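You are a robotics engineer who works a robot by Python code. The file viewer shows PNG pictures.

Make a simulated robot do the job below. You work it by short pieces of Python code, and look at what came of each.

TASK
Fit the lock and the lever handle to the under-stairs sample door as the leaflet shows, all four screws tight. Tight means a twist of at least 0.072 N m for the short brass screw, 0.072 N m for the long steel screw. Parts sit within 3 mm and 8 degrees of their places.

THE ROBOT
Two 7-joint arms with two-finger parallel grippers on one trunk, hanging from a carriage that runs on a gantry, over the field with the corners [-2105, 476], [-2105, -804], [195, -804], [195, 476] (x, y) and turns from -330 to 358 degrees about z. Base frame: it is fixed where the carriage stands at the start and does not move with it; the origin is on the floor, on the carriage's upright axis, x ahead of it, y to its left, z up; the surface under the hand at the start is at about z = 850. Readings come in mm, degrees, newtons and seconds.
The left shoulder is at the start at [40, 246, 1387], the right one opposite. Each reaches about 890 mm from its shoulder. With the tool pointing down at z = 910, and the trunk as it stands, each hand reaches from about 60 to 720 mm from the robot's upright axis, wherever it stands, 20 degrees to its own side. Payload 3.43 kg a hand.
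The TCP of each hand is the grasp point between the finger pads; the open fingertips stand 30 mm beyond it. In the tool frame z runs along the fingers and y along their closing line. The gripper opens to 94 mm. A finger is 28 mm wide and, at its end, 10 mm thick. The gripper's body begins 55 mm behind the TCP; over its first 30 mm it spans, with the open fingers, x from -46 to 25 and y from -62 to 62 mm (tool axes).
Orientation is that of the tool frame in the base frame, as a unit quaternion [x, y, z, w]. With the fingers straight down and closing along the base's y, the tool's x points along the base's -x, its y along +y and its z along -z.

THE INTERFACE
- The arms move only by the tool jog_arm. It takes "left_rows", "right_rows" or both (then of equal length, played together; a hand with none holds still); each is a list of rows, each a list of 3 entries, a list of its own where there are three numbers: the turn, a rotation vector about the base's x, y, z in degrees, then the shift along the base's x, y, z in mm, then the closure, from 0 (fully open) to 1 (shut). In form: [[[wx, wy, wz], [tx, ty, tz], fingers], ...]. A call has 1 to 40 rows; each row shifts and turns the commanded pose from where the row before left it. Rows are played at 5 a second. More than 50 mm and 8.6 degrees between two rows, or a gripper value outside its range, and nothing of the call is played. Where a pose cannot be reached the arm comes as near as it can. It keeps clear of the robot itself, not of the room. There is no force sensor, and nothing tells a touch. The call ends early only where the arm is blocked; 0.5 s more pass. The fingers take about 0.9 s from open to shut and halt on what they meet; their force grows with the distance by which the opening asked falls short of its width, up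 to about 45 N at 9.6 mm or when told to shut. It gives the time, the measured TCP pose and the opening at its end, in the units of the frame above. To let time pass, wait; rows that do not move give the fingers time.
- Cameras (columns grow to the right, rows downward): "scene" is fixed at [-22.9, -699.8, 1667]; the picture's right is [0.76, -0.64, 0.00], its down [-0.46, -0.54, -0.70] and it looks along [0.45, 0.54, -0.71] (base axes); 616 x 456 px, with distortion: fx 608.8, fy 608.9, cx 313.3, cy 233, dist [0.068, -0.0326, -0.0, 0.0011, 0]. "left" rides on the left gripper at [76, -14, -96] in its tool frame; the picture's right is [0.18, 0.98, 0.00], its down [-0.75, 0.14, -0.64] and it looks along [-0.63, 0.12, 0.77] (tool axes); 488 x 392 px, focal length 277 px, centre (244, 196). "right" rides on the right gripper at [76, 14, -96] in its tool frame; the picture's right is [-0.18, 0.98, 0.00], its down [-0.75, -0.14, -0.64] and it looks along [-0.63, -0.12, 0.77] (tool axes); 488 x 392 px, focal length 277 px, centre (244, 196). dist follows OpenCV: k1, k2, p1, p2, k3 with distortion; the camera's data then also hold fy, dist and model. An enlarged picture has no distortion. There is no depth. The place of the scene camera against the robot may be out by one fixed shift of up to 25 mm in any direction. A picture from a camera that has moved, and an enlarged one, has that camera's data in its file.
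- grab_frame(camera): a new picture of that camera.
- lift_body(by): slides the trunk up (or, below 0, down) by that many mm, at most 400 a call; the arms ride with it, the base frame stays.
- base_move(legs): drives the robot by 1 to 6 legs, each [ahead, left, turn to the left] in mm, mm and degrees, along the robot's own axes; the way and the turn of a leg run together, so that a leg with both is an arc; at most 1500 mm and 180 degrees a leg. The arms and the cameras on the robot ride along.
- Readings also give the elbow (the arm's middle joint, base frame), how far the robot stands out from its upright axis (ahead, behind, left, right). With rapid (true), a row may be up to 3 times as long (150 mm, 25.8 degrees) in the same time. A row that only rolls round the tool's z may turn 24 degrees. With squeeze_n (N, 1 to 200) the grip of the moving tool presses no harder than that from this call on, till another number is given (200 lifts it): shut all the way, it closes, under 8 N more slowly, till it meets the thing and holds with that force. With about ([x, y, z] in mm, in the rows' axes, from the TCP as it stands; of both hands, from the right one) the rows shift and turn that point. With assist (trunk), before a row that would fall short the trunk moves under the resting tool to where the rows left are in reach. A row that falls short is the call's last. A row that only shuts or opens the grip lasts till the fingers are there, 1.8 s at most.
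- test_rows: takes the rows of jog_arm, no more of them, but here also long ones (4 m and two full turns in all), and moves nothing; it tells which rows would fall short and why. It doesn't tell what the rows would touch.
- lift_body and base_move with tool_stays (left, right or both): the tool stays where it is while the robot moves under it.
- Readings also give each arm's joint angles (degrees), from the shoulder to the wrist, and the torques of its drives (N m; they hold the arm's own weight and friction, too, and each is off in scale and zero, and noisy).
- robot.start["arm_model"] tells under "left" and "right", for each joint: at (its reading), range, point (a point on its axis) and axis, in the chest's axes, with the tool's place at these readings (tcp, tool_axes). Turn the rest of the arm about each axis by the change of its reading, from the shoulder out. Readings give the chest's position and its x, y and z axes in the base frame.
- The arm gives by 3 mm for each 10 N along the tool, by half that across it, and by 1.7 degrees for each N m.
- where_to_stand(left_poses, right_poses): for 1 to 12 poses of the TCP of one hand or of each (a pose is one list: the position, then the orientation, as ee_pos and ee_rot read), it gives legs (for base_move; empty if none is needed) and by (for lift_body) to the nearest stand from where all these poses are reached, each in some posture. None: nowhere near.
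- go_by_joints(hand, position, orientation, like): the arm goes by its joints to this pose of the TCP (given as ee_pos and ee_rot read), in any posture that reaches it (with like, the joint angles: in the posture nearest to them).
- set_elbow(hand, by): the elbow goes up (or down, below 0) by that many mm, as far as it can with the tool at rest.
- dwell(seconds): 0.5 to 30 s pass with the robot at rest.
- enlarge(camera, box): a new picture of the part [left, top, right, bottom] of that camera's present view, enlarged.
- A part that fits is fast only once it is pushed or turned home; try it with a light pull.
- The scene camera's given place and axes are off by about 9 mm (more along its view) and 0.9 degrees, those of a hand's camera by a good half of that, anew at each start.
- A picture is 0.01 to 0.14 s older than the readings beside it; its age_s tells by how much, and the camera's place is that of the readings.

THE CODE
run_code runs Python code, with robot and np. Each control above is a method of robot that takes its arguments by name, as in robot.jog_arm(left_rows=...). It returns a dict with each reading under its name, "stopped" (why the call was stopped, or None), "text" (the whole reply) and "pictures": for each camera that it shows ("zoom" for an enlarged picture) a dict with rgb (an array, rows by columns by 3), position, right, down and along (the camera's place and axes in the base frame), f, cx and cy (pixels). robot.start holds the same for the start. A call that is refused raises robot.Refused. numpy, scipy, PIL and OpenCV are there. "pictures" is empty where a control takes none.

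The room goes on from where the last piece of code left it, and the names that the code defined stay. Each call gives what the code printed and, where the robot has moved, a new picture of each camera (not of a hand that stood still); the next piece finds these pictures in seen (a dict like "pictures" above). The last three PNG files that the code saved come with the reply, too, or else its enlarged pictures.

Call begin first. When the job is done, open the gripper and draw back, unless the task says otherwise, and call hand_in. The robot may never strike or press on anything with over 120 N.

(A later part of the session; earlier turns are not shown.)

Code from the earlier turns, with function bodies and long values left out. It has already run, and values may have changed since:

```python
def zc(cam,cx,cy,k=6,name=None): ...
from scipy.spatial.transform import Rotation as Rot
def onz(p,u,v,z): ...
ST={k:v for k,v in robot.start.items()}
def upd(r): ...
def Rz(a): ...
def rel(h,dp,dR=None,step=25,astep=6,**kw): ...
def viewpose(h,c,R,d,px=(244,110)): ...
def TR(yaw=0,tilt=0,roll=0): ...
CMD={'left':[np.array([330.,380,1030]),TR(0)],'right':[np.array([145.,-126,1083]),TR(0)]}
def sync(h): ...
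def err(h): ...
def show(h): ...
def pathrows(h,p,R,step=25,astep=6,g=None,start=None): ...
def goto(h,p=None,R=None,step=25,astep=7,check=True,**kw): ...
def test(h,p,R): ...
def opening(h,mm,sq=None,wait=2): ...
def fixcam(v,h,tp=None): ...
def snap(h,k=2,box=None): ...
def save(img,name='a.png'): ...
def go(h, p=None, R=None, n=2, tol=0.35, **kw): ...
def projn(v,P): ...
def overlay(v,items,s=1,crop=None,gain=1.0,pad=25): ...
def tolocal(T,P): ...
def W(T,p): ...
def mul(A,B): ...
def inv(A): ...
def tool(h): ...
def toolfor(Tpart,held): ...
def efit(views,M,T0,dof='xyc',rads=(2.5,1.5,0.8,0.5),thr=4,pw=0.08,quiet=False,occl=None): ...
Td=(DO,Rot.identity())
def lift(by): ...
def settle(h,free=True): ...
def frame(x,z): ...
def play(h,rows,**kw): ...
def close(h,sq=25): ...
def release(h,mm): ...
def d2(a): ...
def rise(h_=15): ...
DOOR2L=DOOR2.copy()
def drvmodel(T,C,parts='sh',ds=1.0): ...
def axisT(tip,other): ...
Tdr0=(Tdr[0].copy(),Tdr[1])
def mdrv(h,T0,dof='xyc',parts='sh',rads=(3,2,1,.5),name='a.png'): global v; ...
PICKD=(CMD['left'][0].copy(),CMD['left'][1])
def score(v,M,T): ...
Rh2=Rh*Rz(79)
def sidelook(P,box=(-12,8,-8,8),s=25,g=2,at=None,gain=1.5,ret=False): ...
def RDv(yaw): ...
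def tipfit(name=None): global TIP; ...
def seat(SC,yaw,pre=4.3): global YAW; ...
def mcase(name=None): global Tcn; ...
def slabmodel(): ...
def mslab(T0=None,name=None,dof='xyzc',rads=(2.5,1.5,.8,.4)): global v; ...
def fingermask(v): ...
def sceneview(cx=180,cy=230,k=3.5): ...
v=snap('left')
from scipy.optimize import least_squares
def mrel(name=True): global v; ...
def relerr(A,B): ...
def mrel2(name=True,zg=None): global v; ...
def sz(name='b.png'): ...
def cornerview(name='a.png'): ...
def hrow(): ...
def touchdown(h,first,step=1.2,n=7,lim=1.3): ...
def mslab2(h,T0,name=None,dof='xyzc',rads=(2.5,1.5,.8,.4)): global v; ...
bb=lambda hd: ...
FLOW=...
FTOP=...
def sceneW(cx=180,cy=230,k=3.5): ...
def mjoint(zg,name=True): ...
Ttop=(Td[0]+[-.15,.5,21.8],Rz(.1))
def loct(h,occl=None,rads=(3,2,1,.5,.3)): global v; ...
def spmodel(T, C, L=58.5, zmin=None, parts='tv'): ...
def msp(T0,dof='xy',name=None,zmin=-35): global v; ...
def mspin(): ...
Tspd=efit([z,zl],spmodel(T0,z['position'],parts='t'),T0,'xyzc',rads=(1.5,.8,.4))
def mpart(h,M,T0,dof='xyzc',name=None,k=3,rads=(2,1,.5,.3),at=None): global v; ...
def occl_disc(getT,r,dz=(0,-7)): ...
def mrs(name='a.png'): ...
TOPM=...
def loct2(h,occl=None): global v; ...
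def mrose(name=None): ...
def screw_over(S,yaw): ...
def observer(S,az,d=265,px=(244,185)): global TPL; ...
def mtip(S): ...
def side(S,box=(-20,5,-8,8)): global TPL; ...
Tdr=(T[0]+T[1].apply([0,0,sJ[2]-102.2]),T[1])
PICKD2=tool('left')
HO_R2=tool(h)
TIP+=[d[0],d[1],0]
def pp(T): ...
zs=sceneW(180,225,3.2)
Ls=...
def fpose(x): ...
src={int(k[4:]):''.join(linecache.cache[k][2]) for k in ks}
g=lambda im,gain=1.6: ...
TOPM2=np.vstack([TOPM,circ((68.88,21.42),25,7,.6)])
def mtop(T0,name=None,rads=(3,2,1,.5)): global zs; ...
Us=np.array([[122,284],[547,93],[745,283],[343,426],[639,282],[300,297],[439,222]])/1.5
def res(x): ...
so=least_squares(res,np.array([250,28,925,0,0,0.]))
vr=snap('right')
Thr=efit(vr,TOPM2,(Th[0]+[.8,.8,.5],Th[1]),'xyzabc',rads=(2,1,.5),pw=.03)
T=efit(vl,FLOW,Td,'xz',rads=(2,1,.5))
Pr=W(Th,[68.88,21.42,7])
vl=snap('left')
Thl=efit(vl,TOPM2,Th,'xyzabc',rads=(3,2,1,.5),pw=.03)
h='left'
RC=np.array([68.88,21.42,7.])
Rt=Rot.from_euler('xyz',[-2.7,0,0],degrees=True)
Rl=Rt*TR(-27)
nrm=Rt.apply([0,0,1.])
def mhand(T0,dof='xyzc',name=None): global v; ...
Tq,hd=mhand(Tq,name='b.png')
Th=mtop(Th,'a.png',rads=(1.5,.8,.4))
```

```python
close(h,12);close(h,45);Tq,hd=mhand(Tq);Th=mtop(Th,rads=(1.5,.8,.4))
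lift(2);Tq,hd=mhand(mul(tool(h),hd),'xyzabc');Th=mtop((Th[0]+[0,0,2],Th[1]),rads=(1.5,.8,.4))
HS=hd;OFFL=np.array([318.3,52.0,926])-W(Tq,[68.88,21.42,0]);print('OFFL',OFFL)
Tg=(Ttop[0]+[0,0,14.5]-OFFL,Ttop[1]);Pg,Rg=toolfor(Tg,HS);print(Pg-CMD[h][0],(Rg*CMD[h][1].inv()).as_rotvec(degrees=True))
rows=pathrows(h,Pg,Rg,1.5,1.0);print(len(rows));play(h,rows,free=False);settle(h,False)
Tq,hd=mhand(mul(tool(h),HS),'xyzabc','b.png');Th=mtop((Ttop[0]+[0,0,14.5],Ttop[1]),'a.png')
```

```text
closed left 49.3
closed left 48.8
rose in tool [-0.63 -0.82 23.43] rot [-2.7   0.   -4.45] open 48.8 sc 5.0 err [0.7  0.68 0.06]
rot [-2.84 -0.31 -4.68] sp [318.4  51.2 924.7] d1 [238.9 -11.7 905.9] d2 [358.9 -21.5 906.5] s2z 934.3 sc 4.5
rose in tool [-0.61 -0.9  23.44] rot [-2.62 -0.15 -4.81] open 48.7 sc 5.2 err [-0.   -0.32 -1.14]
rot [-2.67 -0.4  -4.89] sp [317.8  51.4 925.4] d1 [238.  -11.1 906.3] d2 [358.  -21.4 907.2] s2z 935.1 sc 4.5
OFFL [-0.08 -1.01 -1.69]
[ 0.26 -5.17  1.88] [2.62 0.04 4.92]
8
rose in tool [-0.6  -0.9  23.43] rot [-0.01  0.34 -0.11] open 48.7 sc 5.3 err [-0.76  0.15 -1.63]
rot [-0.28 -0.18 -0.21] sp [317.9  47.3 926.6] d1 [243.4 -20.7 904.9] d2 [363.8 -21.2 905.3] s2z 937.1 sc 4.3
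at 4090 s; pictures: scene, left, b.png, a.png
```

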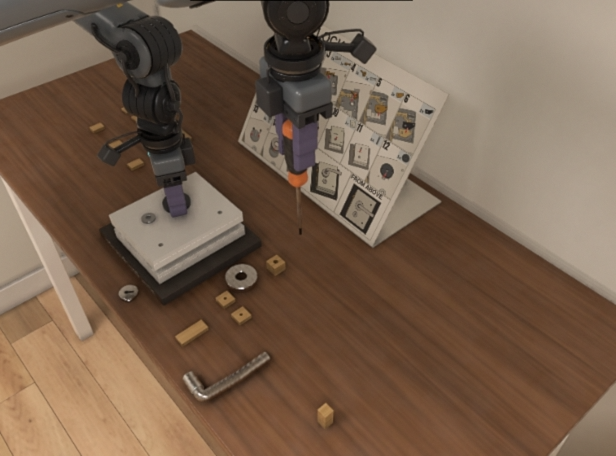

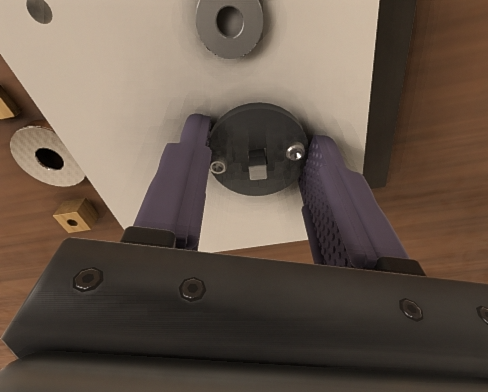

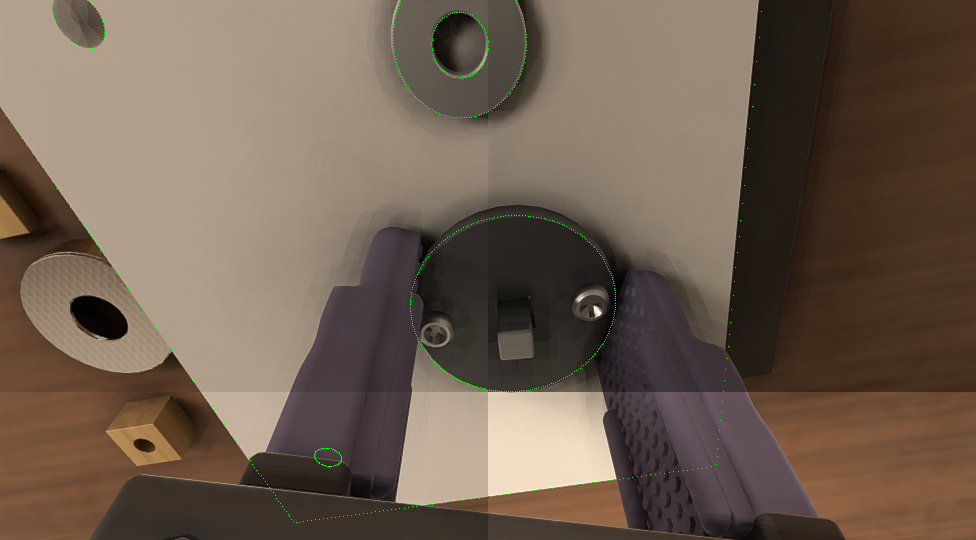

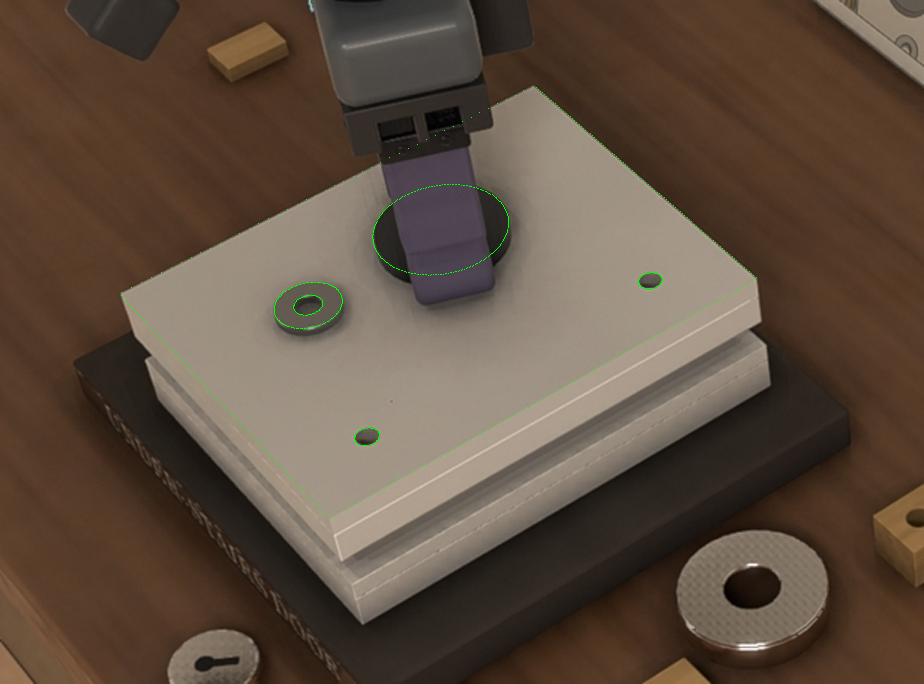

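```python
rel(h,[.7,.6,0],Rz(.25),free=False);settle(h,False);Th=mtop(Th,rads=(1.5,.8,.4));print(err(h))
for i in range(8):
    z0=W(Th,[68.88,21.42,0])[2];d=2.5 if z0>916.5 else 1.5
    lift(-d);Th=mtop((Th[0]-[0,0,d*.8],Th[1]),'a.png',rads=(2,1,.5));e=err(h);print('   err',e)
    if e[2]>1.5: break
Tq,hd=mhand(mul(tool(h),HS),'xyzabc','b.png')
```

```text
rot [-0.35 -0.12 -0.25] sp [317.9  47.6 926.8] d1 [243.4 -20.4 905.3] d2 [363.8 -20.9 905.6] s2z 937.3 sc 4.3
[ 0.24  0.55 -2.23 -0.29 -0.21 -0.31]
rot [-0.27 -0.21 -0.09] sp [318.3  47.6 923.8] d1 [244.  -20.5 902.1] d2 [364.4 -20.7 902.5] s2z 934.3 sc 4.3
   err [-1.06 -0.95 -1.03 -0.26 -0.09 -0.07]
rot [-0.32 -0.25 -0.13] sp [318.3  47.3 922.1] d1 [243.9 -20.8 900.3] d2 [364.3 -21.1 900.8] s2z 932.6 sc 4.3
   err [-1.06 -0.15 -2.13 -0.29 -0.21 -0.07]
rot [-0.25 -0.22 -0.15] sp [318.2  47.2 919.6] d1 [243.9 -20.9 897.8] d2 [364.3 -21.2 898.3] s2z 930.1 sc 4.3
   err [-0.16 -1.05 -2.53 -0.17 -0.23 -0.07]
rot [-0.27 -0.27 -0.12] sp [318.4  47.6 916.7] d1 [244.1 -20.5 894.8] d2 [364.5 -20.8 895.4] s2z 927.2 sc 4.4
   err [-0.46 -1.25 -2.13 -0.17 -0.23 -0.07]
rot [-0.16 -0.12 -0.12] sp [318.4  47.4 914.4] d1 [244.  -20.6 892.7] d2 [364.4 -20.9 892.9] s2z 925.0 sc 4.4
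   err [-0.46  0.55 -1.23 -0.17 -0.23 -0.07]
rot [-0.01 -0.13 -0.14] sp [318.4  47.3 914.3] d1 [244.  -20.7 892.3] d2 [364.4 -21.  892.6] s2z 924.9 sc 4.4
   err [-0.46  0.45 -0.03  0.19 -0.18 -0.31]
rot [ 0.02 -0.16 -0.21] sp [318.6  47.5 914. ] d1 [244.1 -20.4 892. ] d2 [364.5 -20.8 892.3] s2z 924.6 sc 4.3
   err [-0.36  0.55  1.27 -0.08 -0.36 -0.07]
rot [ 0.   -0.12 -0.18] sp [318.3  47.  914.5] d1 [243.9 -20.9 892.5] d2 [364.3 -21.3 892.8] s2z 925.1 sc 4.4
   err [ 0.64 -0.95  1.97 -0.13 -0.   -0.18]
rose in tool [-0.55 -0.93 23.04] rot [0.2  0.31 0.06] open 48.8 sc 5.5 err [ 0.64 -0.95  1.97]
at 4097 s; pictures: scene, right, left, a.png, b.png
```

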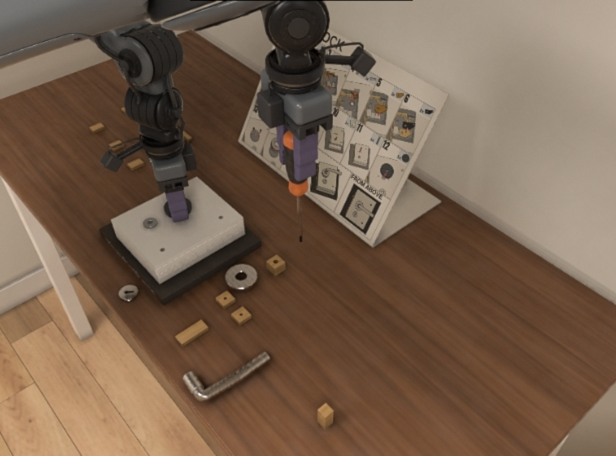

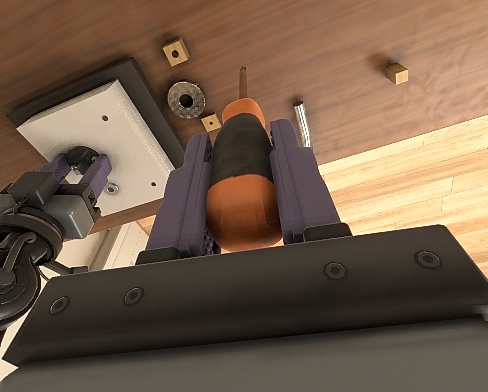

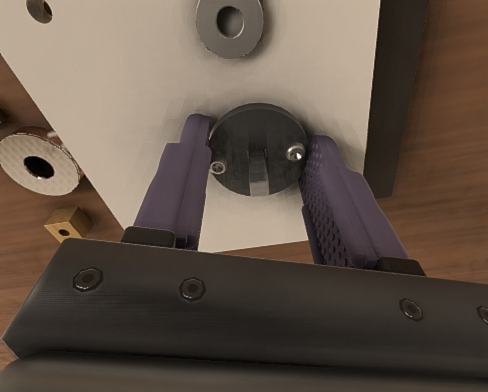

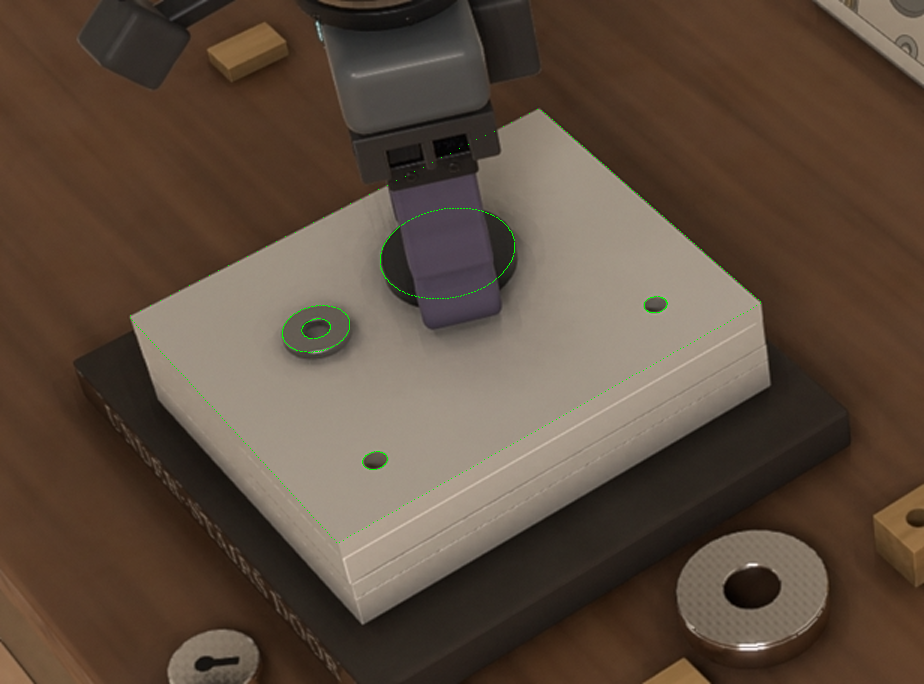

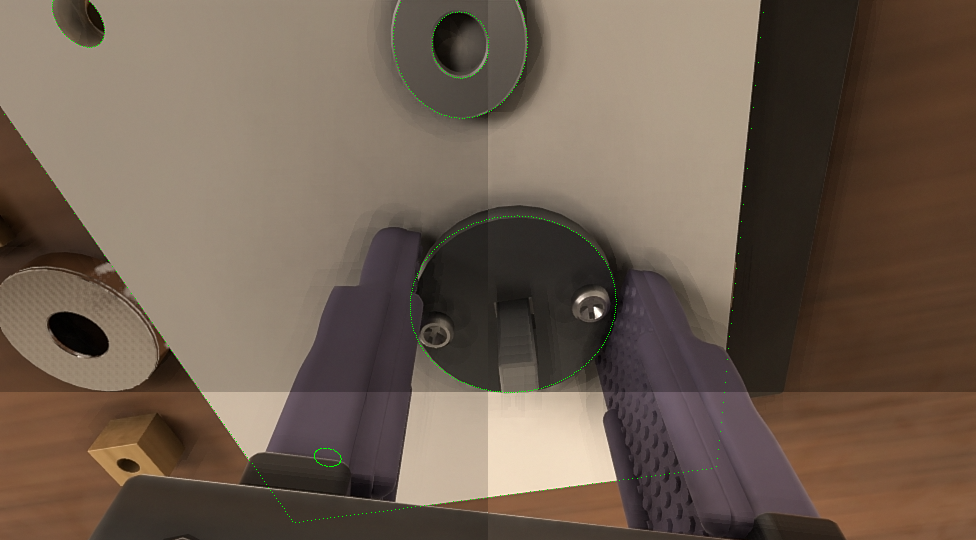

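```python
z00=CMD[h][0][2]
for d in (3,3):
    lift(-d);print(err(h));Th=mtop(Th,rads=(1.5,.8,.4))
for d in (4,3,2,1.5,1.5):
    lift(d);print('cmd rel %.1f'%(CMD[h][0][2]-z00),err(h));Th=mtop(Th,rads=(1.5,.8,.4))
    if W(Th,[68.88,21.42,0])[2]>915.3: break
```

```text
[ 0.84 -0.95  4.57 -0.13 -0.   -0.07]
rot [ 0.02 -0.13 -0.2 ] sp [318.3  46.8 914.6] d1 [243.8 -21.1 892.6] d2 [364.2 -21.5 892.9] s2z 925.2 sc 4.3
[ 0.04  0.25  7.77 -0.11  0.11  0.05]
rot [-0.   -0.11 -0.18] sp [318.3  46.9 914.5] d1 [243.8 -21.1 892.6] d2 [364.2 -21.5 892.8] s2z 925.1 sc 4.3
cmd rel -2.0 [ 0.14  0.25  3.77 -0.11  0.11  0.05]
rot [ 0.03 -0.12 -0.21] sp [318.5  47.1 914.2] d1 [244.  -20.7 892.2] d2 [364.4 -21.2 892.5] s2z 924.8 sc 4.3
cmd rel 1.0 [ 0.04  0.25  0.77 -0.11  0.11  0.05]
rot [ 0.01 -0.13 -0.2 ] sp [318.4  46.9 914.4] d1 [243.9 -21.  892.5] d2 [364.3 -21.4 892.7] s2z 925.0 sc 4.3
cmd rel 3.0 [ 0.04  0.25 -1.23 -0.13 -0.    0.05]
rot [ 0.02 -0.13 -0.2 ] sp [318.2  46.9 914.5] d1 [243.8 -21.  892.5] d2 [364.2 -21.5 892.8] s2z 925.1 sc 4.3
cmd rel 4.5 [ 0.84 -0.85 -1.83 -0.08 -0.36 -0.07]
rot [ 0.14 -0.36 -0.18] sp [318.5  47.4 915.1] d1 [244.1 -20.5 892.7] d2 [364.5 -20.9 893.4] s2z 925.7 sc 4.3
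cmd rel 6.0 [-0.46 -0.15 -2.13 -0.08 -0.36 -0.07]
rot [ 0.14 -0.44 -0.25] sp [318.5  47.3 916.9] d1 [244.1 -20.5 894.3] d2 [364.5 -21.  895.3] s2z 927.5 sc 4.3
at 4106 s; pictures: scene, right, 9660_zoom.png, 9662_zoom.png, 9664_zoom.png
```

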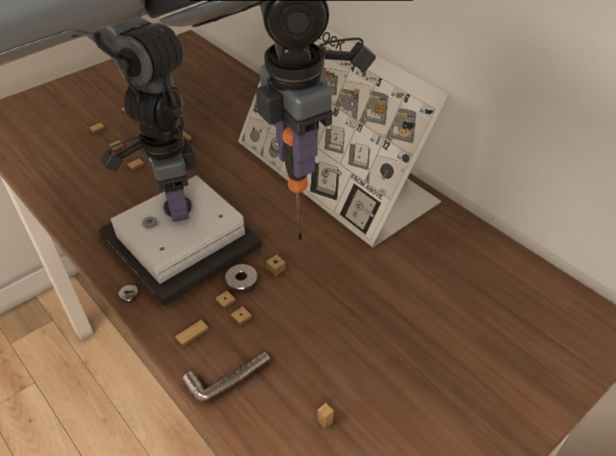

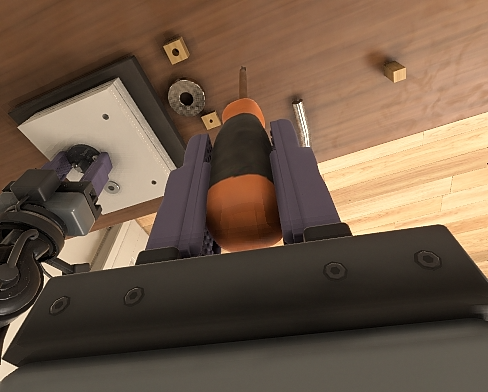

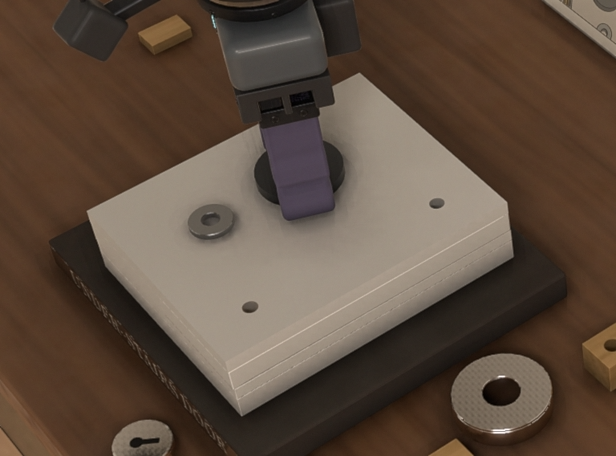

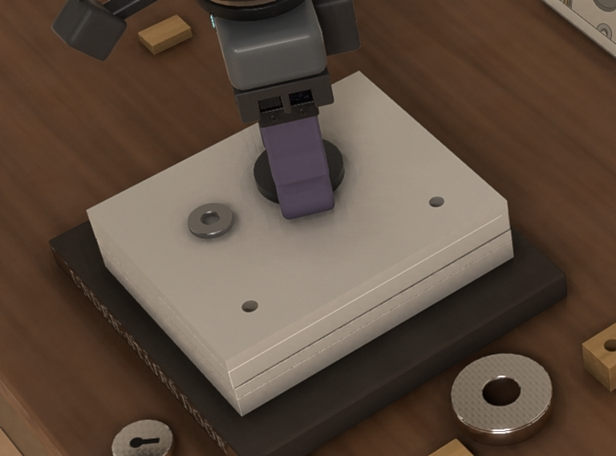

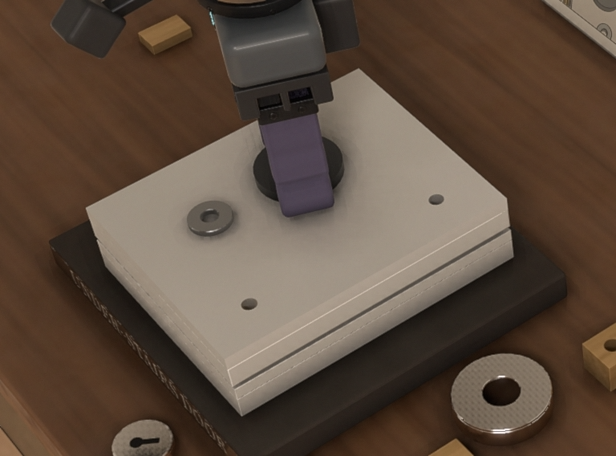

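```python
lift(-3);lift(-3);print(err(h));lift(2);print(err(h));close(h,4);release(h,64);rise(15);lift(10);rel(h,[0,0,45],step=12)
goto(h,[318,140,1060],TR(-80),step=15)
observer(np.array([318,48,925.]),90,d=265,px=(244,170))
print(v['score']);vl=v;save(overlay(vl,[(TOPM,Ttop),(FLOW,Td),(spmodel(Tspd,vl['position'],parts='tv'),Tspd)],2,gain=1.4)[200:900,500:1500][::-1,::-1],'a.png')
save(sidelook(np.array([318.84,48.75,913.3]),(-40,8,-30,30),s=13,g=4),'b.png');Th=mtop(Ttop,'c.png',rads=(1.5,.8,.4))
```

```text
[-0.06 -1.05  0.97 -0.13 -0.    0.05]
[-0.16 -1.05 -1.03 -0.13 -0.    0.05]
closed left 49.6
[ 304.59  171.94 1002.21]
6.697408 [-0.89 -0.93 -0.95]
6.697408
rot [ 0.07 -0.15 -0.11] sp [318.5  47.6 913.9] d1 [244.2 -20.4 891.9] d2 [364.6 -20.6 892.2] s2z 924.6 sc 4.6
at 4125 s; pictures: scene, right, left, a.png, b.png, c.png
```

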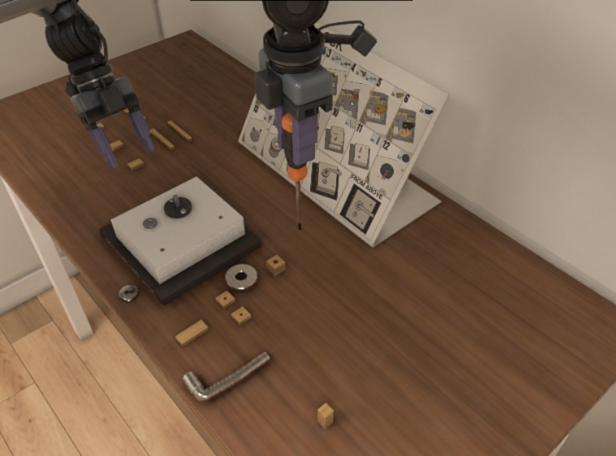

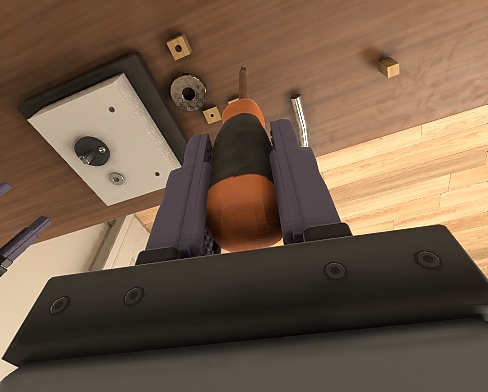

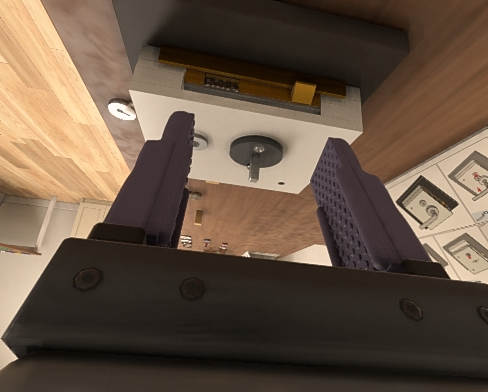

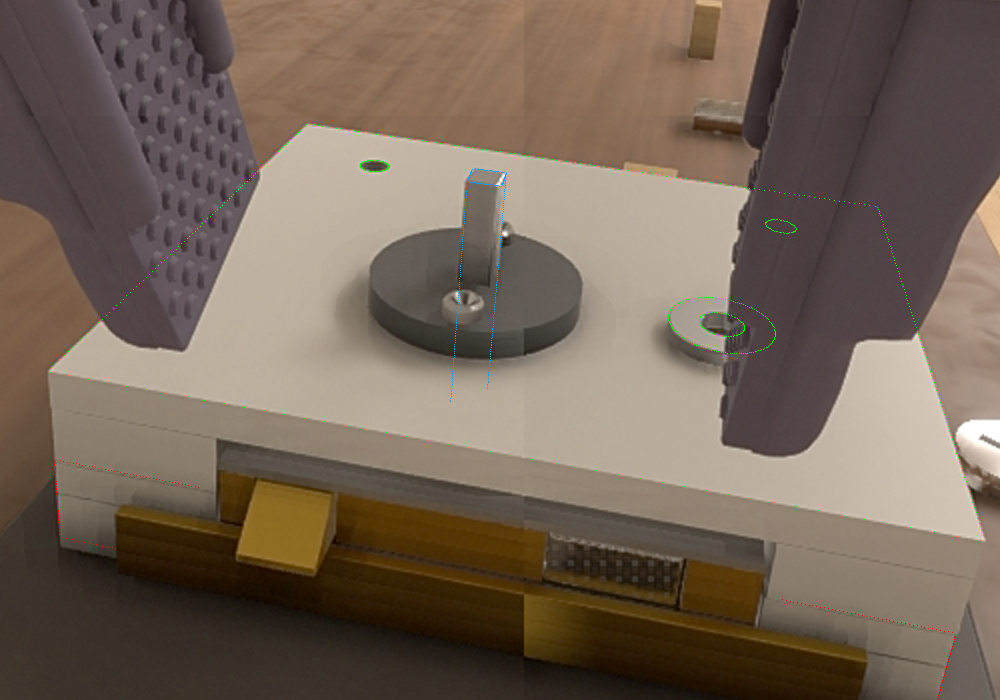

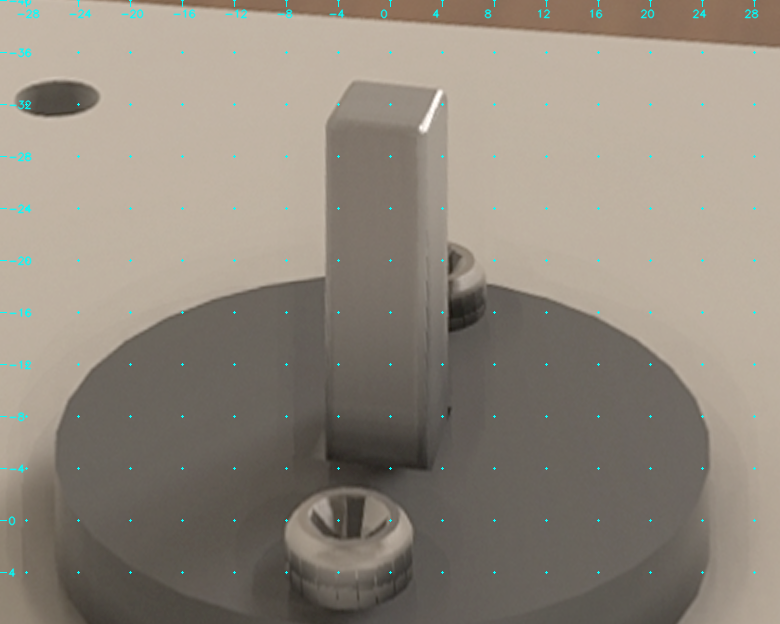

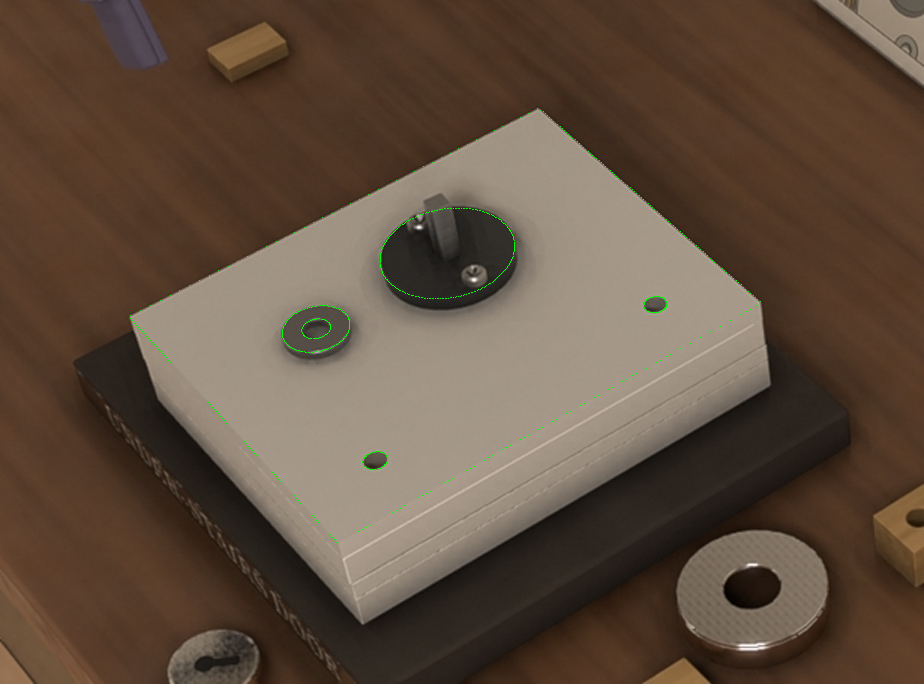

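```python
print(src[216]);print(src[262][:700]);print(pp(PICKD2),pp(Tdr),ST['chest position'])
rel('left',[0,60,60],step=15);opening('left',50,wait=3);goto('left',[300,430,1120],TR(-90))
h='right';d=tipfit();TIP+=[d[0],d[1],0];print(TIP,hrow())
goto('right',[300,-40,1190],TR(170),step=15,astep=5);goto('right',[300,20,1190],TR(170),step=15)
goto('right',[300,100,1150],Rh2,step=15,astep=5);go('right',HO_R2[0],Rh2,step=12);settle('right');show('right');print(hrow())
Tdw=axisT(W(tool('right'),TIP),W(tool('right'),[0,0,0]))
goto('left',[301,W(Tdw,[0,0,116])[1],1125],TR(-90));go('left',[302,W(Tdw,[0,0,116])[1],1100],TR(-90),step=10);settle('left')
vl=snap('left');vr=snap('right')
save(overlay(vl,[(drvmodel(Tdw,vl['position']),Tdw)])[:540],'a.png');save(overlay(vr,[(drvmodel(Tdw,vr['position']),Tdw)])[:540],'b.png')
```

```text
close('left',15);close('left',45);close('right',5);release('right',56)
rel('right',[0,-100,0],step=15);goto('right',[300,-150,1070],Rh2,step=20);goto('right',[260,-330,1060],TR(120),step=20)
vl=snap('left');save(np.hstack([vB['rgb'][:1,:1].repeat(520,0),vl['rgb'][:520,330:720]]),'a.png')
goto('left',[300,400,1060],TR(-120),step=15,astep=5);goto('left',PICKD[0]+[0,0,150],PICKD[1],step=15,astep=5);go('left',PICKD[0]+[0,0,10],PICKD[1],step=12);settle('left');show('left')

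rel(h,[0,0,-.4]);settle(h);close(h,15);close(h,45);HO_L2=tool('left');HO_R2=tool(h)
close('left',5);release('left',50);rel('left',[0,0,100],step=12);print(hrow());opening('left',90);goto('left',[300,430,1120],TR(-100))
goto(h,[300,100,1170],Rh2,step=15);goto(h,[300,20,1185],TR(180),step=12,astep=5);print(hrow(),ST['chest position'])
SC1=np.array([318.55,29.25,927.3]);SC2=np.array([318.5,67.35,927.3])
goto(h,[SC1[0],SC1[1],927.3+172+30],TR(180),step=10);settle(h)
observer(SC1-[0,0,2],50,d=255,px=(244,180))
ims=[];RS=[]
for yw in (180,270,90):
    goto(h,[SC1[0],SC1[1],927.3+172+22],TR(yw),astep=8);settle(h);show(h)
    im,z,lat=sidelook(SC1+[0,0,22],(-18,5,-7,7),s=24,ret=True);ims.append(im);
(array([327.7, 591.3, 883.1]), array([[ 0.91,  0.42, -0.05],
       [ 0.42, -0.91, -0.03],
       [-0.06, -0.  , -1.  ]])) (array([431.3, 640. , 856.4]), array([[ 0.42,  0.05, -0.91],
       [-0.91,  0.03, -0.42],
       [-0.  ,  1.  ,  0.06]])) [-131.5, 40.2, 1464.8]
tip shift in tool [-0.88 -0.94  0.  ]
[  3.36   2.09 174.7 ] 174.1225165562914
right cmd [ 299.87  158.05 1038.  ] err [ 0.13  0.25 -0.5   0.01  0.2  -0.11] open 29.7 q [  50   20 -105   72   18   37  -45]
174.0933072789448
at 4150 s; pictures: scene, right, left, a.png, b.png
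```

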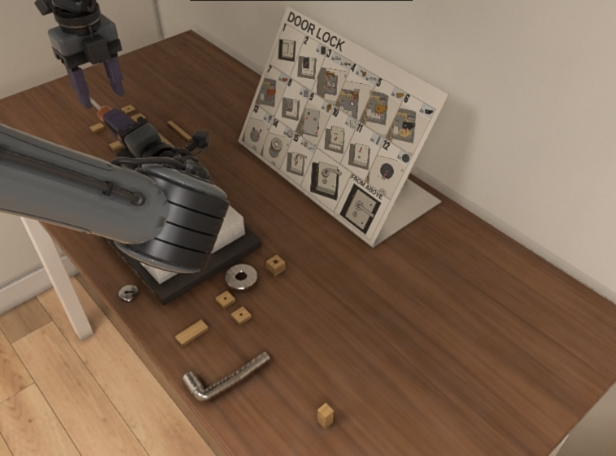

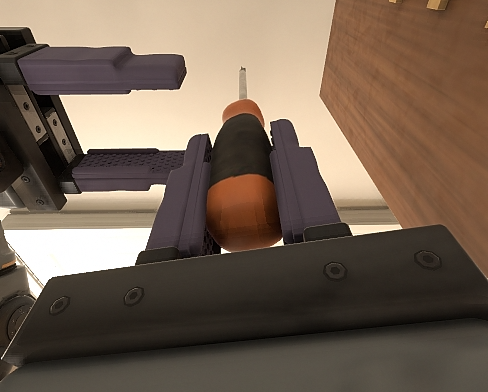

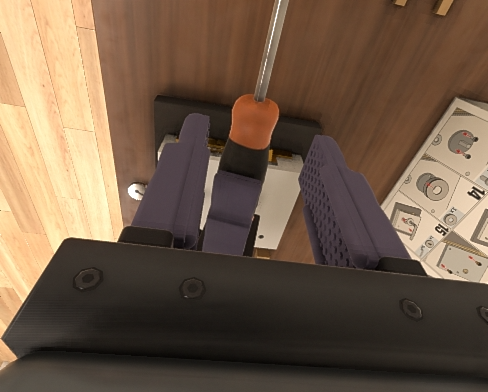

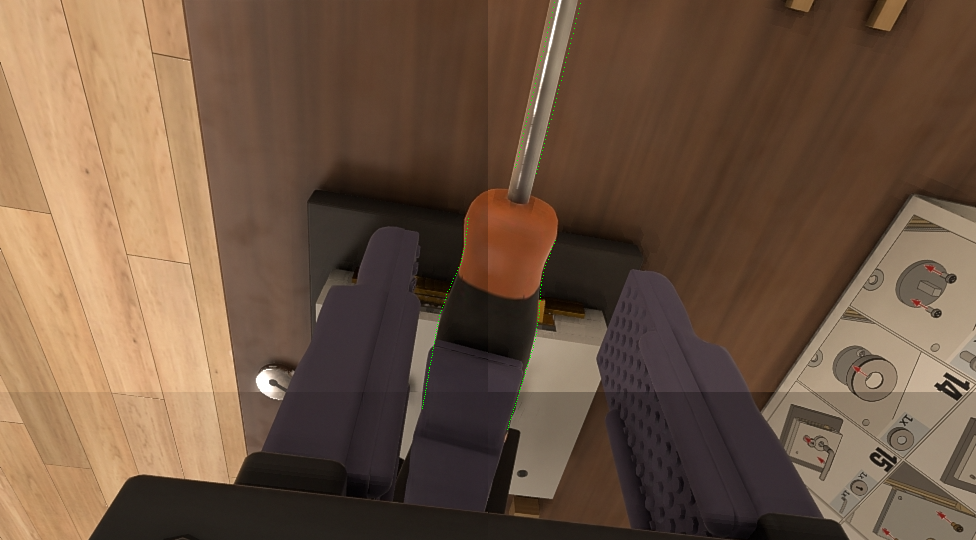

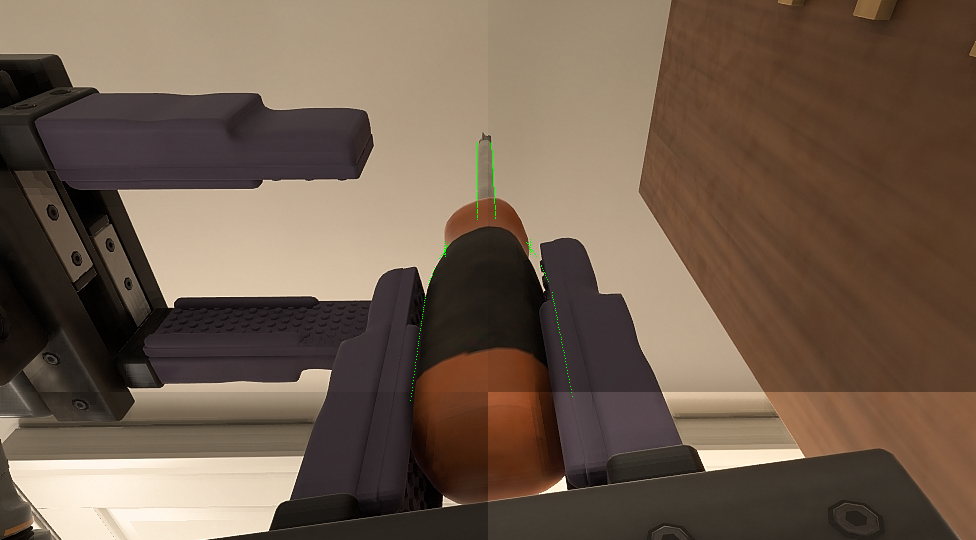

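```python
J=onz(vl,519,200,W(Tdw,[0,0,102])[2]);sJ=tolocal(Tdw,J);print('junction',sJ)
Tdw=(Tdw[0]+Tdw[1].apply([0,0,sJ[2]-102.2]),Tdw[1])
M=drvmodel(Tdw,vl['position']);M=M[M[:,2]<140];T=efit(vl,M,Tdw,'xc',rads=(3,2,1,.5));Tdw=T;print(W(T,[0,0,116]),T[1].apply([0,0,1]))
ax=T[1].apply([0,0,1]);tz=np.array([0,0,-1.]);tz=tz-ax*(tz@ax);tz/=np.linalg.norm(tz);Rg2=frame(-ax,tz);Pg2=W(T,[0,0,116])-tz*19.6
go('left',Pg2+[0,0,12],Rg2,step=10);go('left',Pg2,Rg2,step=4);settle('left')
vl=snap('left');M=drvmodel(Tdw,vl['position']);M=M[M[:,2]<140];T=efit(vl,M,Tdw,'xc',rads=(2,1,.5),quiet=True);hd=mul(inv(vl['tool']),T);print(W(hd,[0,0,116]),hd[1].apply([0,0,1]))
save(overlay(vl,[(M,T)])[:540],'a.png')
```

```text
junction [ -0.04  -0.01 103.05]
  fit [ 301.87  331.91 1036.61] rot [89.54  0.   -0.55] n 137 / 218 in0.2: 0.51
[ 300.76  215.92 1037.54] [-0.01 -1.    0.01]
[ 0.06 -0.86 19.22] [-1.   -0.01  0.  ]
at 4154 s; pictures: scene, left, a.png
```

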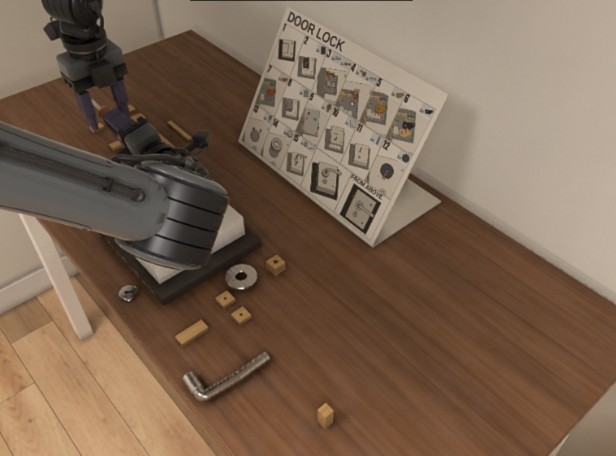

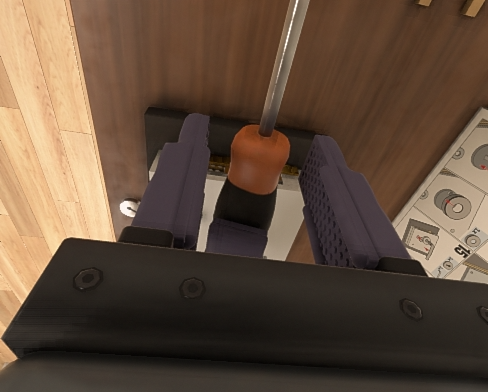

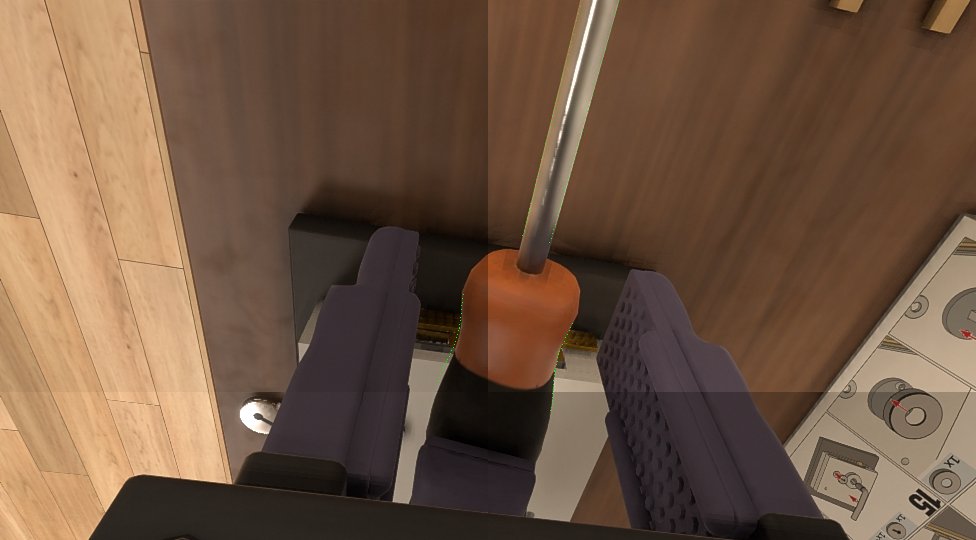

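```python
close('left',15);close('left',45);close('right',5);release('right',56)
rel('right',[0,-100,0],step=15);goto('right',[300,-150,1070],Rh2,step=20);goto('right',[260,-330,1060],TR(120),step=20)
vl=snap('left');save(vl['rgb'][:520,330:720],'a.png')
goto('left',[300,400,1060],TR(-120),step=15,astep=5);goto('left',PICKD[0]+[0,0,150],PICKD[1],step=15,astep=5);go('left',PICKD[0]+[0,0,10],PICKD[1],step=12);settle('left');show('left')
vl=snap('left');save(overlay(vl,[(drvmodel(Tdr0,vl['position']),Tdr0)])[:540],'b.png');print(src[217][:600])
```

```text
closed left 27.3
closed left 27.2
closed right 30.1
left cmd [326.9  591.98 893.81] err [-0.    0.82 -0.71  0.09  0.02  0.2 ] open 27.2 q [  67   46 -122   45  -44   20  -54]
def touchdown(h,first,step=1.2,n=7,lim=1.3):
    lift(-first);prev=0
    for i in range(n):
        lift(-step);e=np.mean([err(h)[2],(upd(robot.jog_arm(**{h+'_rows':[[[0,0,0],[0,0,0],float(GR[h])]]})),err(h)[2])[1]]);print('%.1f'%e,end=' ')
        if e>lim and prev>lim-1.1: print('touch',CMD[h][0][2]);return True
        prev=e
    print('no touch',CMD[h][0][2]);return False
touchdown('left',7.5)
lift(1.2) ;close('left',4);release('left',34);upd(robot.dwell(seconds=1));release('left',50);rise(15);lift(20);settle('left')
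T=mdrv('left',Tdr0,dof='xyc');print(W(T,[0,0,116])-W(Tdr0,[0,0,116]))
at 4180 s; pictures: scene, right, left, a.png, b.png
```

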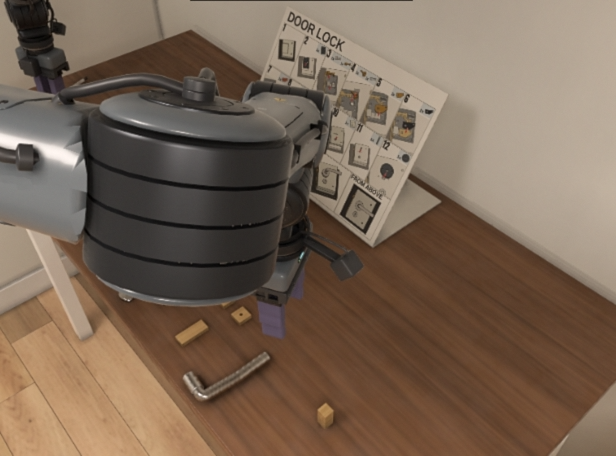

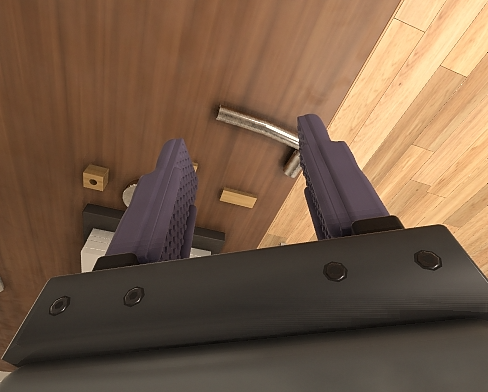

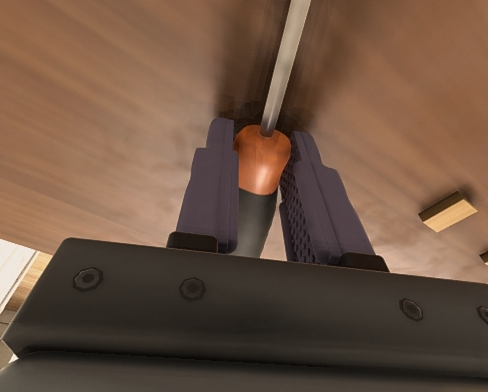

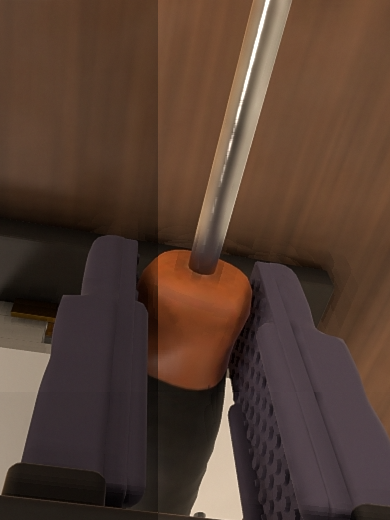

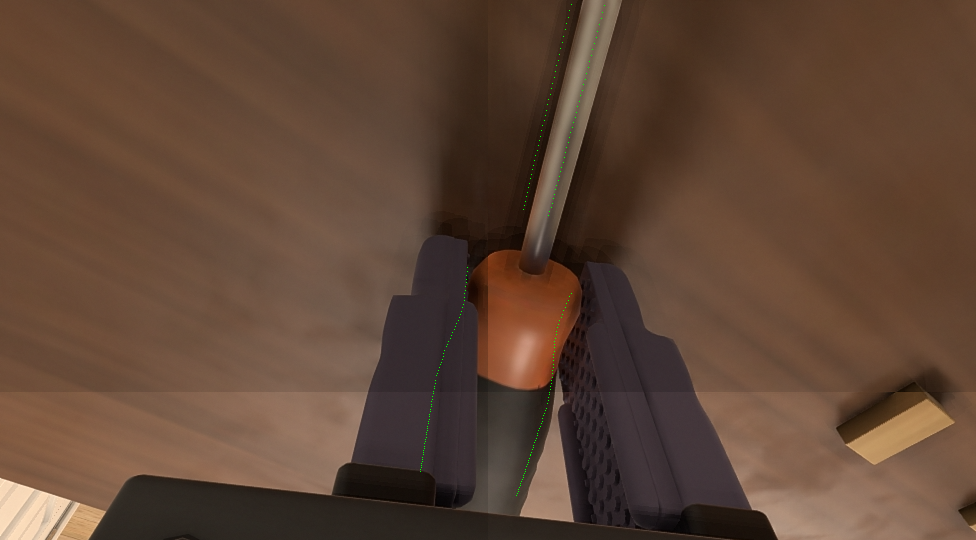

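```python
touchdown('left',7.5)
lift(1.2);close('left',4);release('left',34);upd(robot.dwell(seconds=1));release('left',50);rise(15);lift(20);settle('left');upd(robot.dwell(seconds=2))
T=mdrv('left',Tdr0,dof='xyc');print(W(T,[0,0,116])-W(Tdr0,[0,0,116]),ST['chest position'])
```

```text
0.0 -0.7 0.2 1.2 2.4 touch 880.3100088099775
closed left 27.9
large error left [ -0.18  -0.52 -17.51  -0.09   0.04  -0.14]
[ 0.15 -1.38  0.  ] [-131.4, 41.1, 1465.7]
at 4196 s; pictures: scene, right, left, a.png
```

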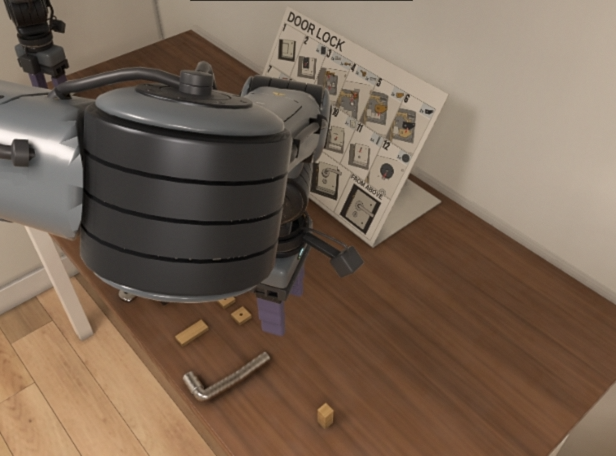

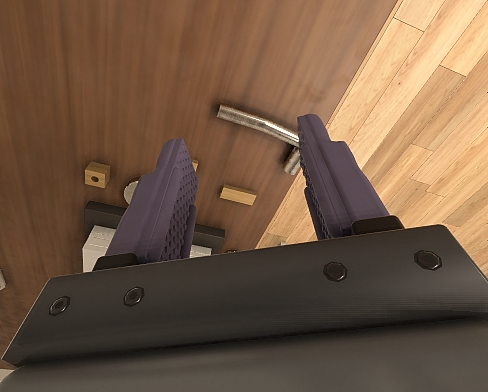

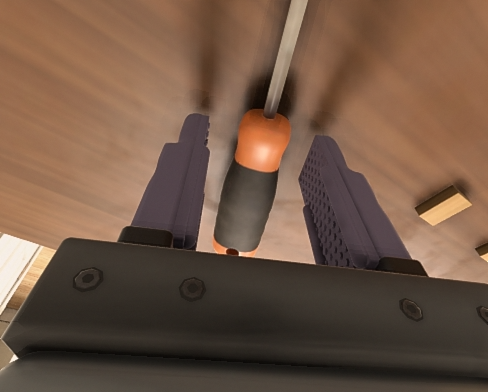

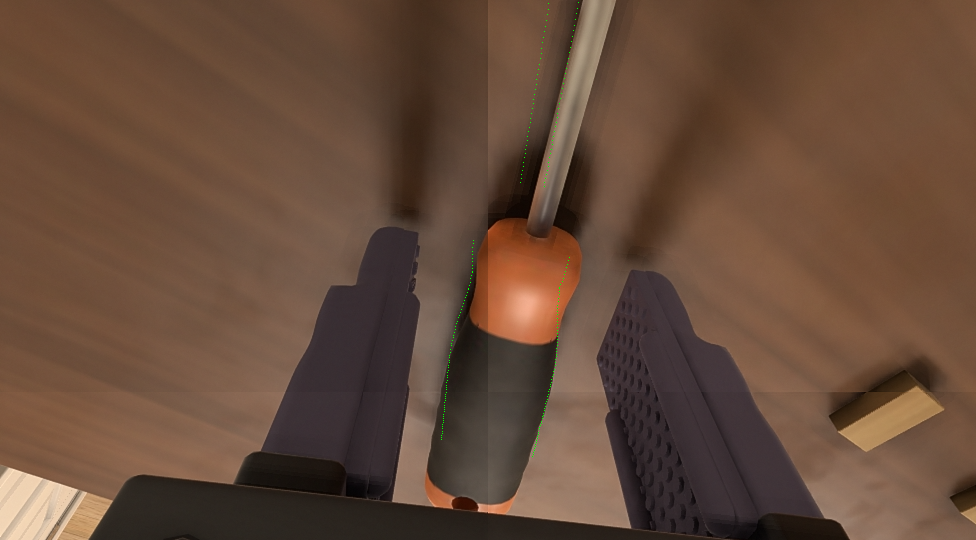

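```python
sync('left');sync('right');show('left');show('right')
rel('left',[0,0,90],step=15);goto('left',[280,430,1130],TR(-100));goto('right',[260,-330,1130],TR(120))
lift(-50);settle('left');settle('right');print(ST['chest position'])
z=zc('scene',300,170,5);save(z['rgb'],'a.png')
print([k for k,s in src.items() if 'leaf' in s.lower()][:20])
```

```text
left cmd [326.7 591.9 899.2] err [0. 0. 0. 0. 0. 0.] open 50.1 q [  68   46 -124   46  -44   21  -53]
right cmd [ 261.4 -328.6 1066.3] err [0. 0. 0. 0. 0. 0.] open 56.2 q [  96   66 -124  112  -63   -7   14]
[-131.2, 41.5, 1421.3]
[7, 49, 187]
at 4203 s; pictures: scene, right, left, a.png
```

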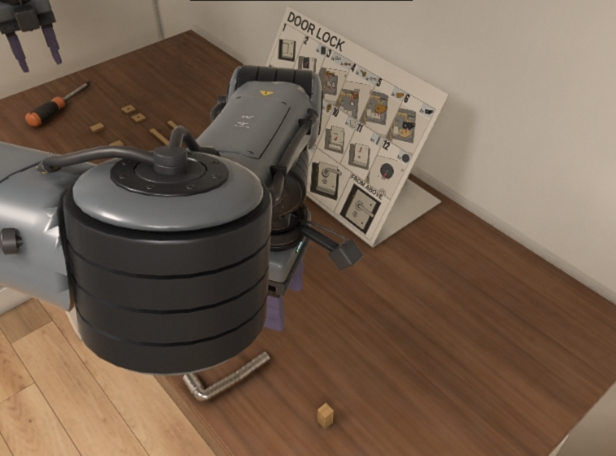

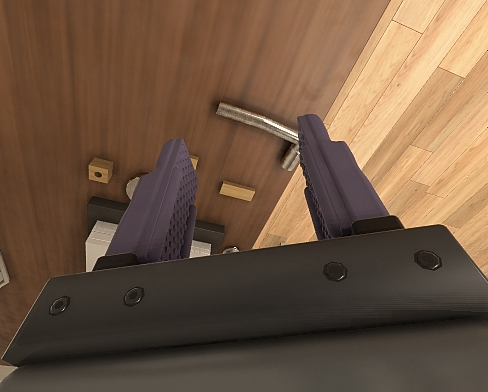

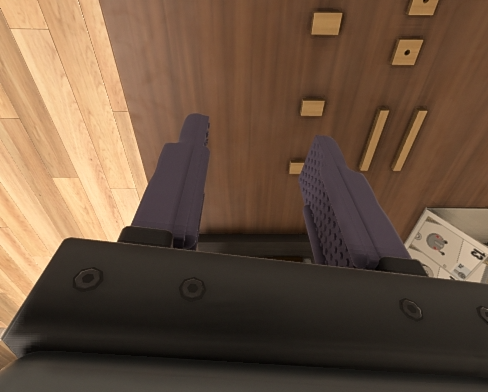

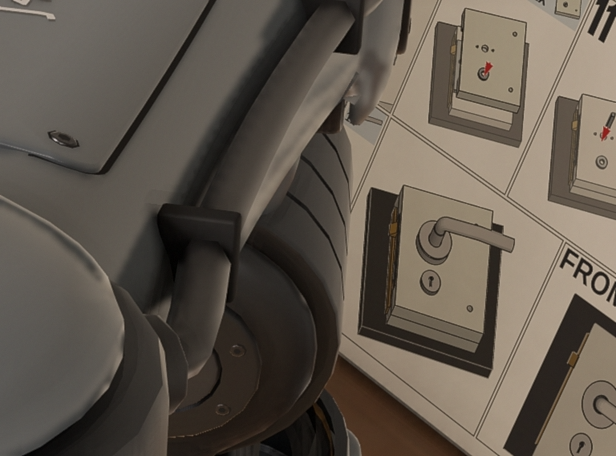

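```python
h='right';opening(h,90,wait=3)
R=TR(20,0);c=np.array([570,-20,900.]);p=viewpose(h,c,R,300,(244,100));print(p,test(h,p,R))
R=TR(20,-15);p=viewpose(h,c,R,330,(244,95));print(p,test(h,p,R))
```

```text
[ 542.02  -22.77 1083.37] right hand would fall short: row 9 (row 9: joint 3 at its end (1 is at the shoulder); short by 11.0 mm and 2.0 degrees; another posture of the arm reaches the last pose; with assist the robot looks for a place from which the rows are in reach)
[ 485.62  -42.13 1097.51] every row is in reach
at 4205 s; pictures: scene, right
```

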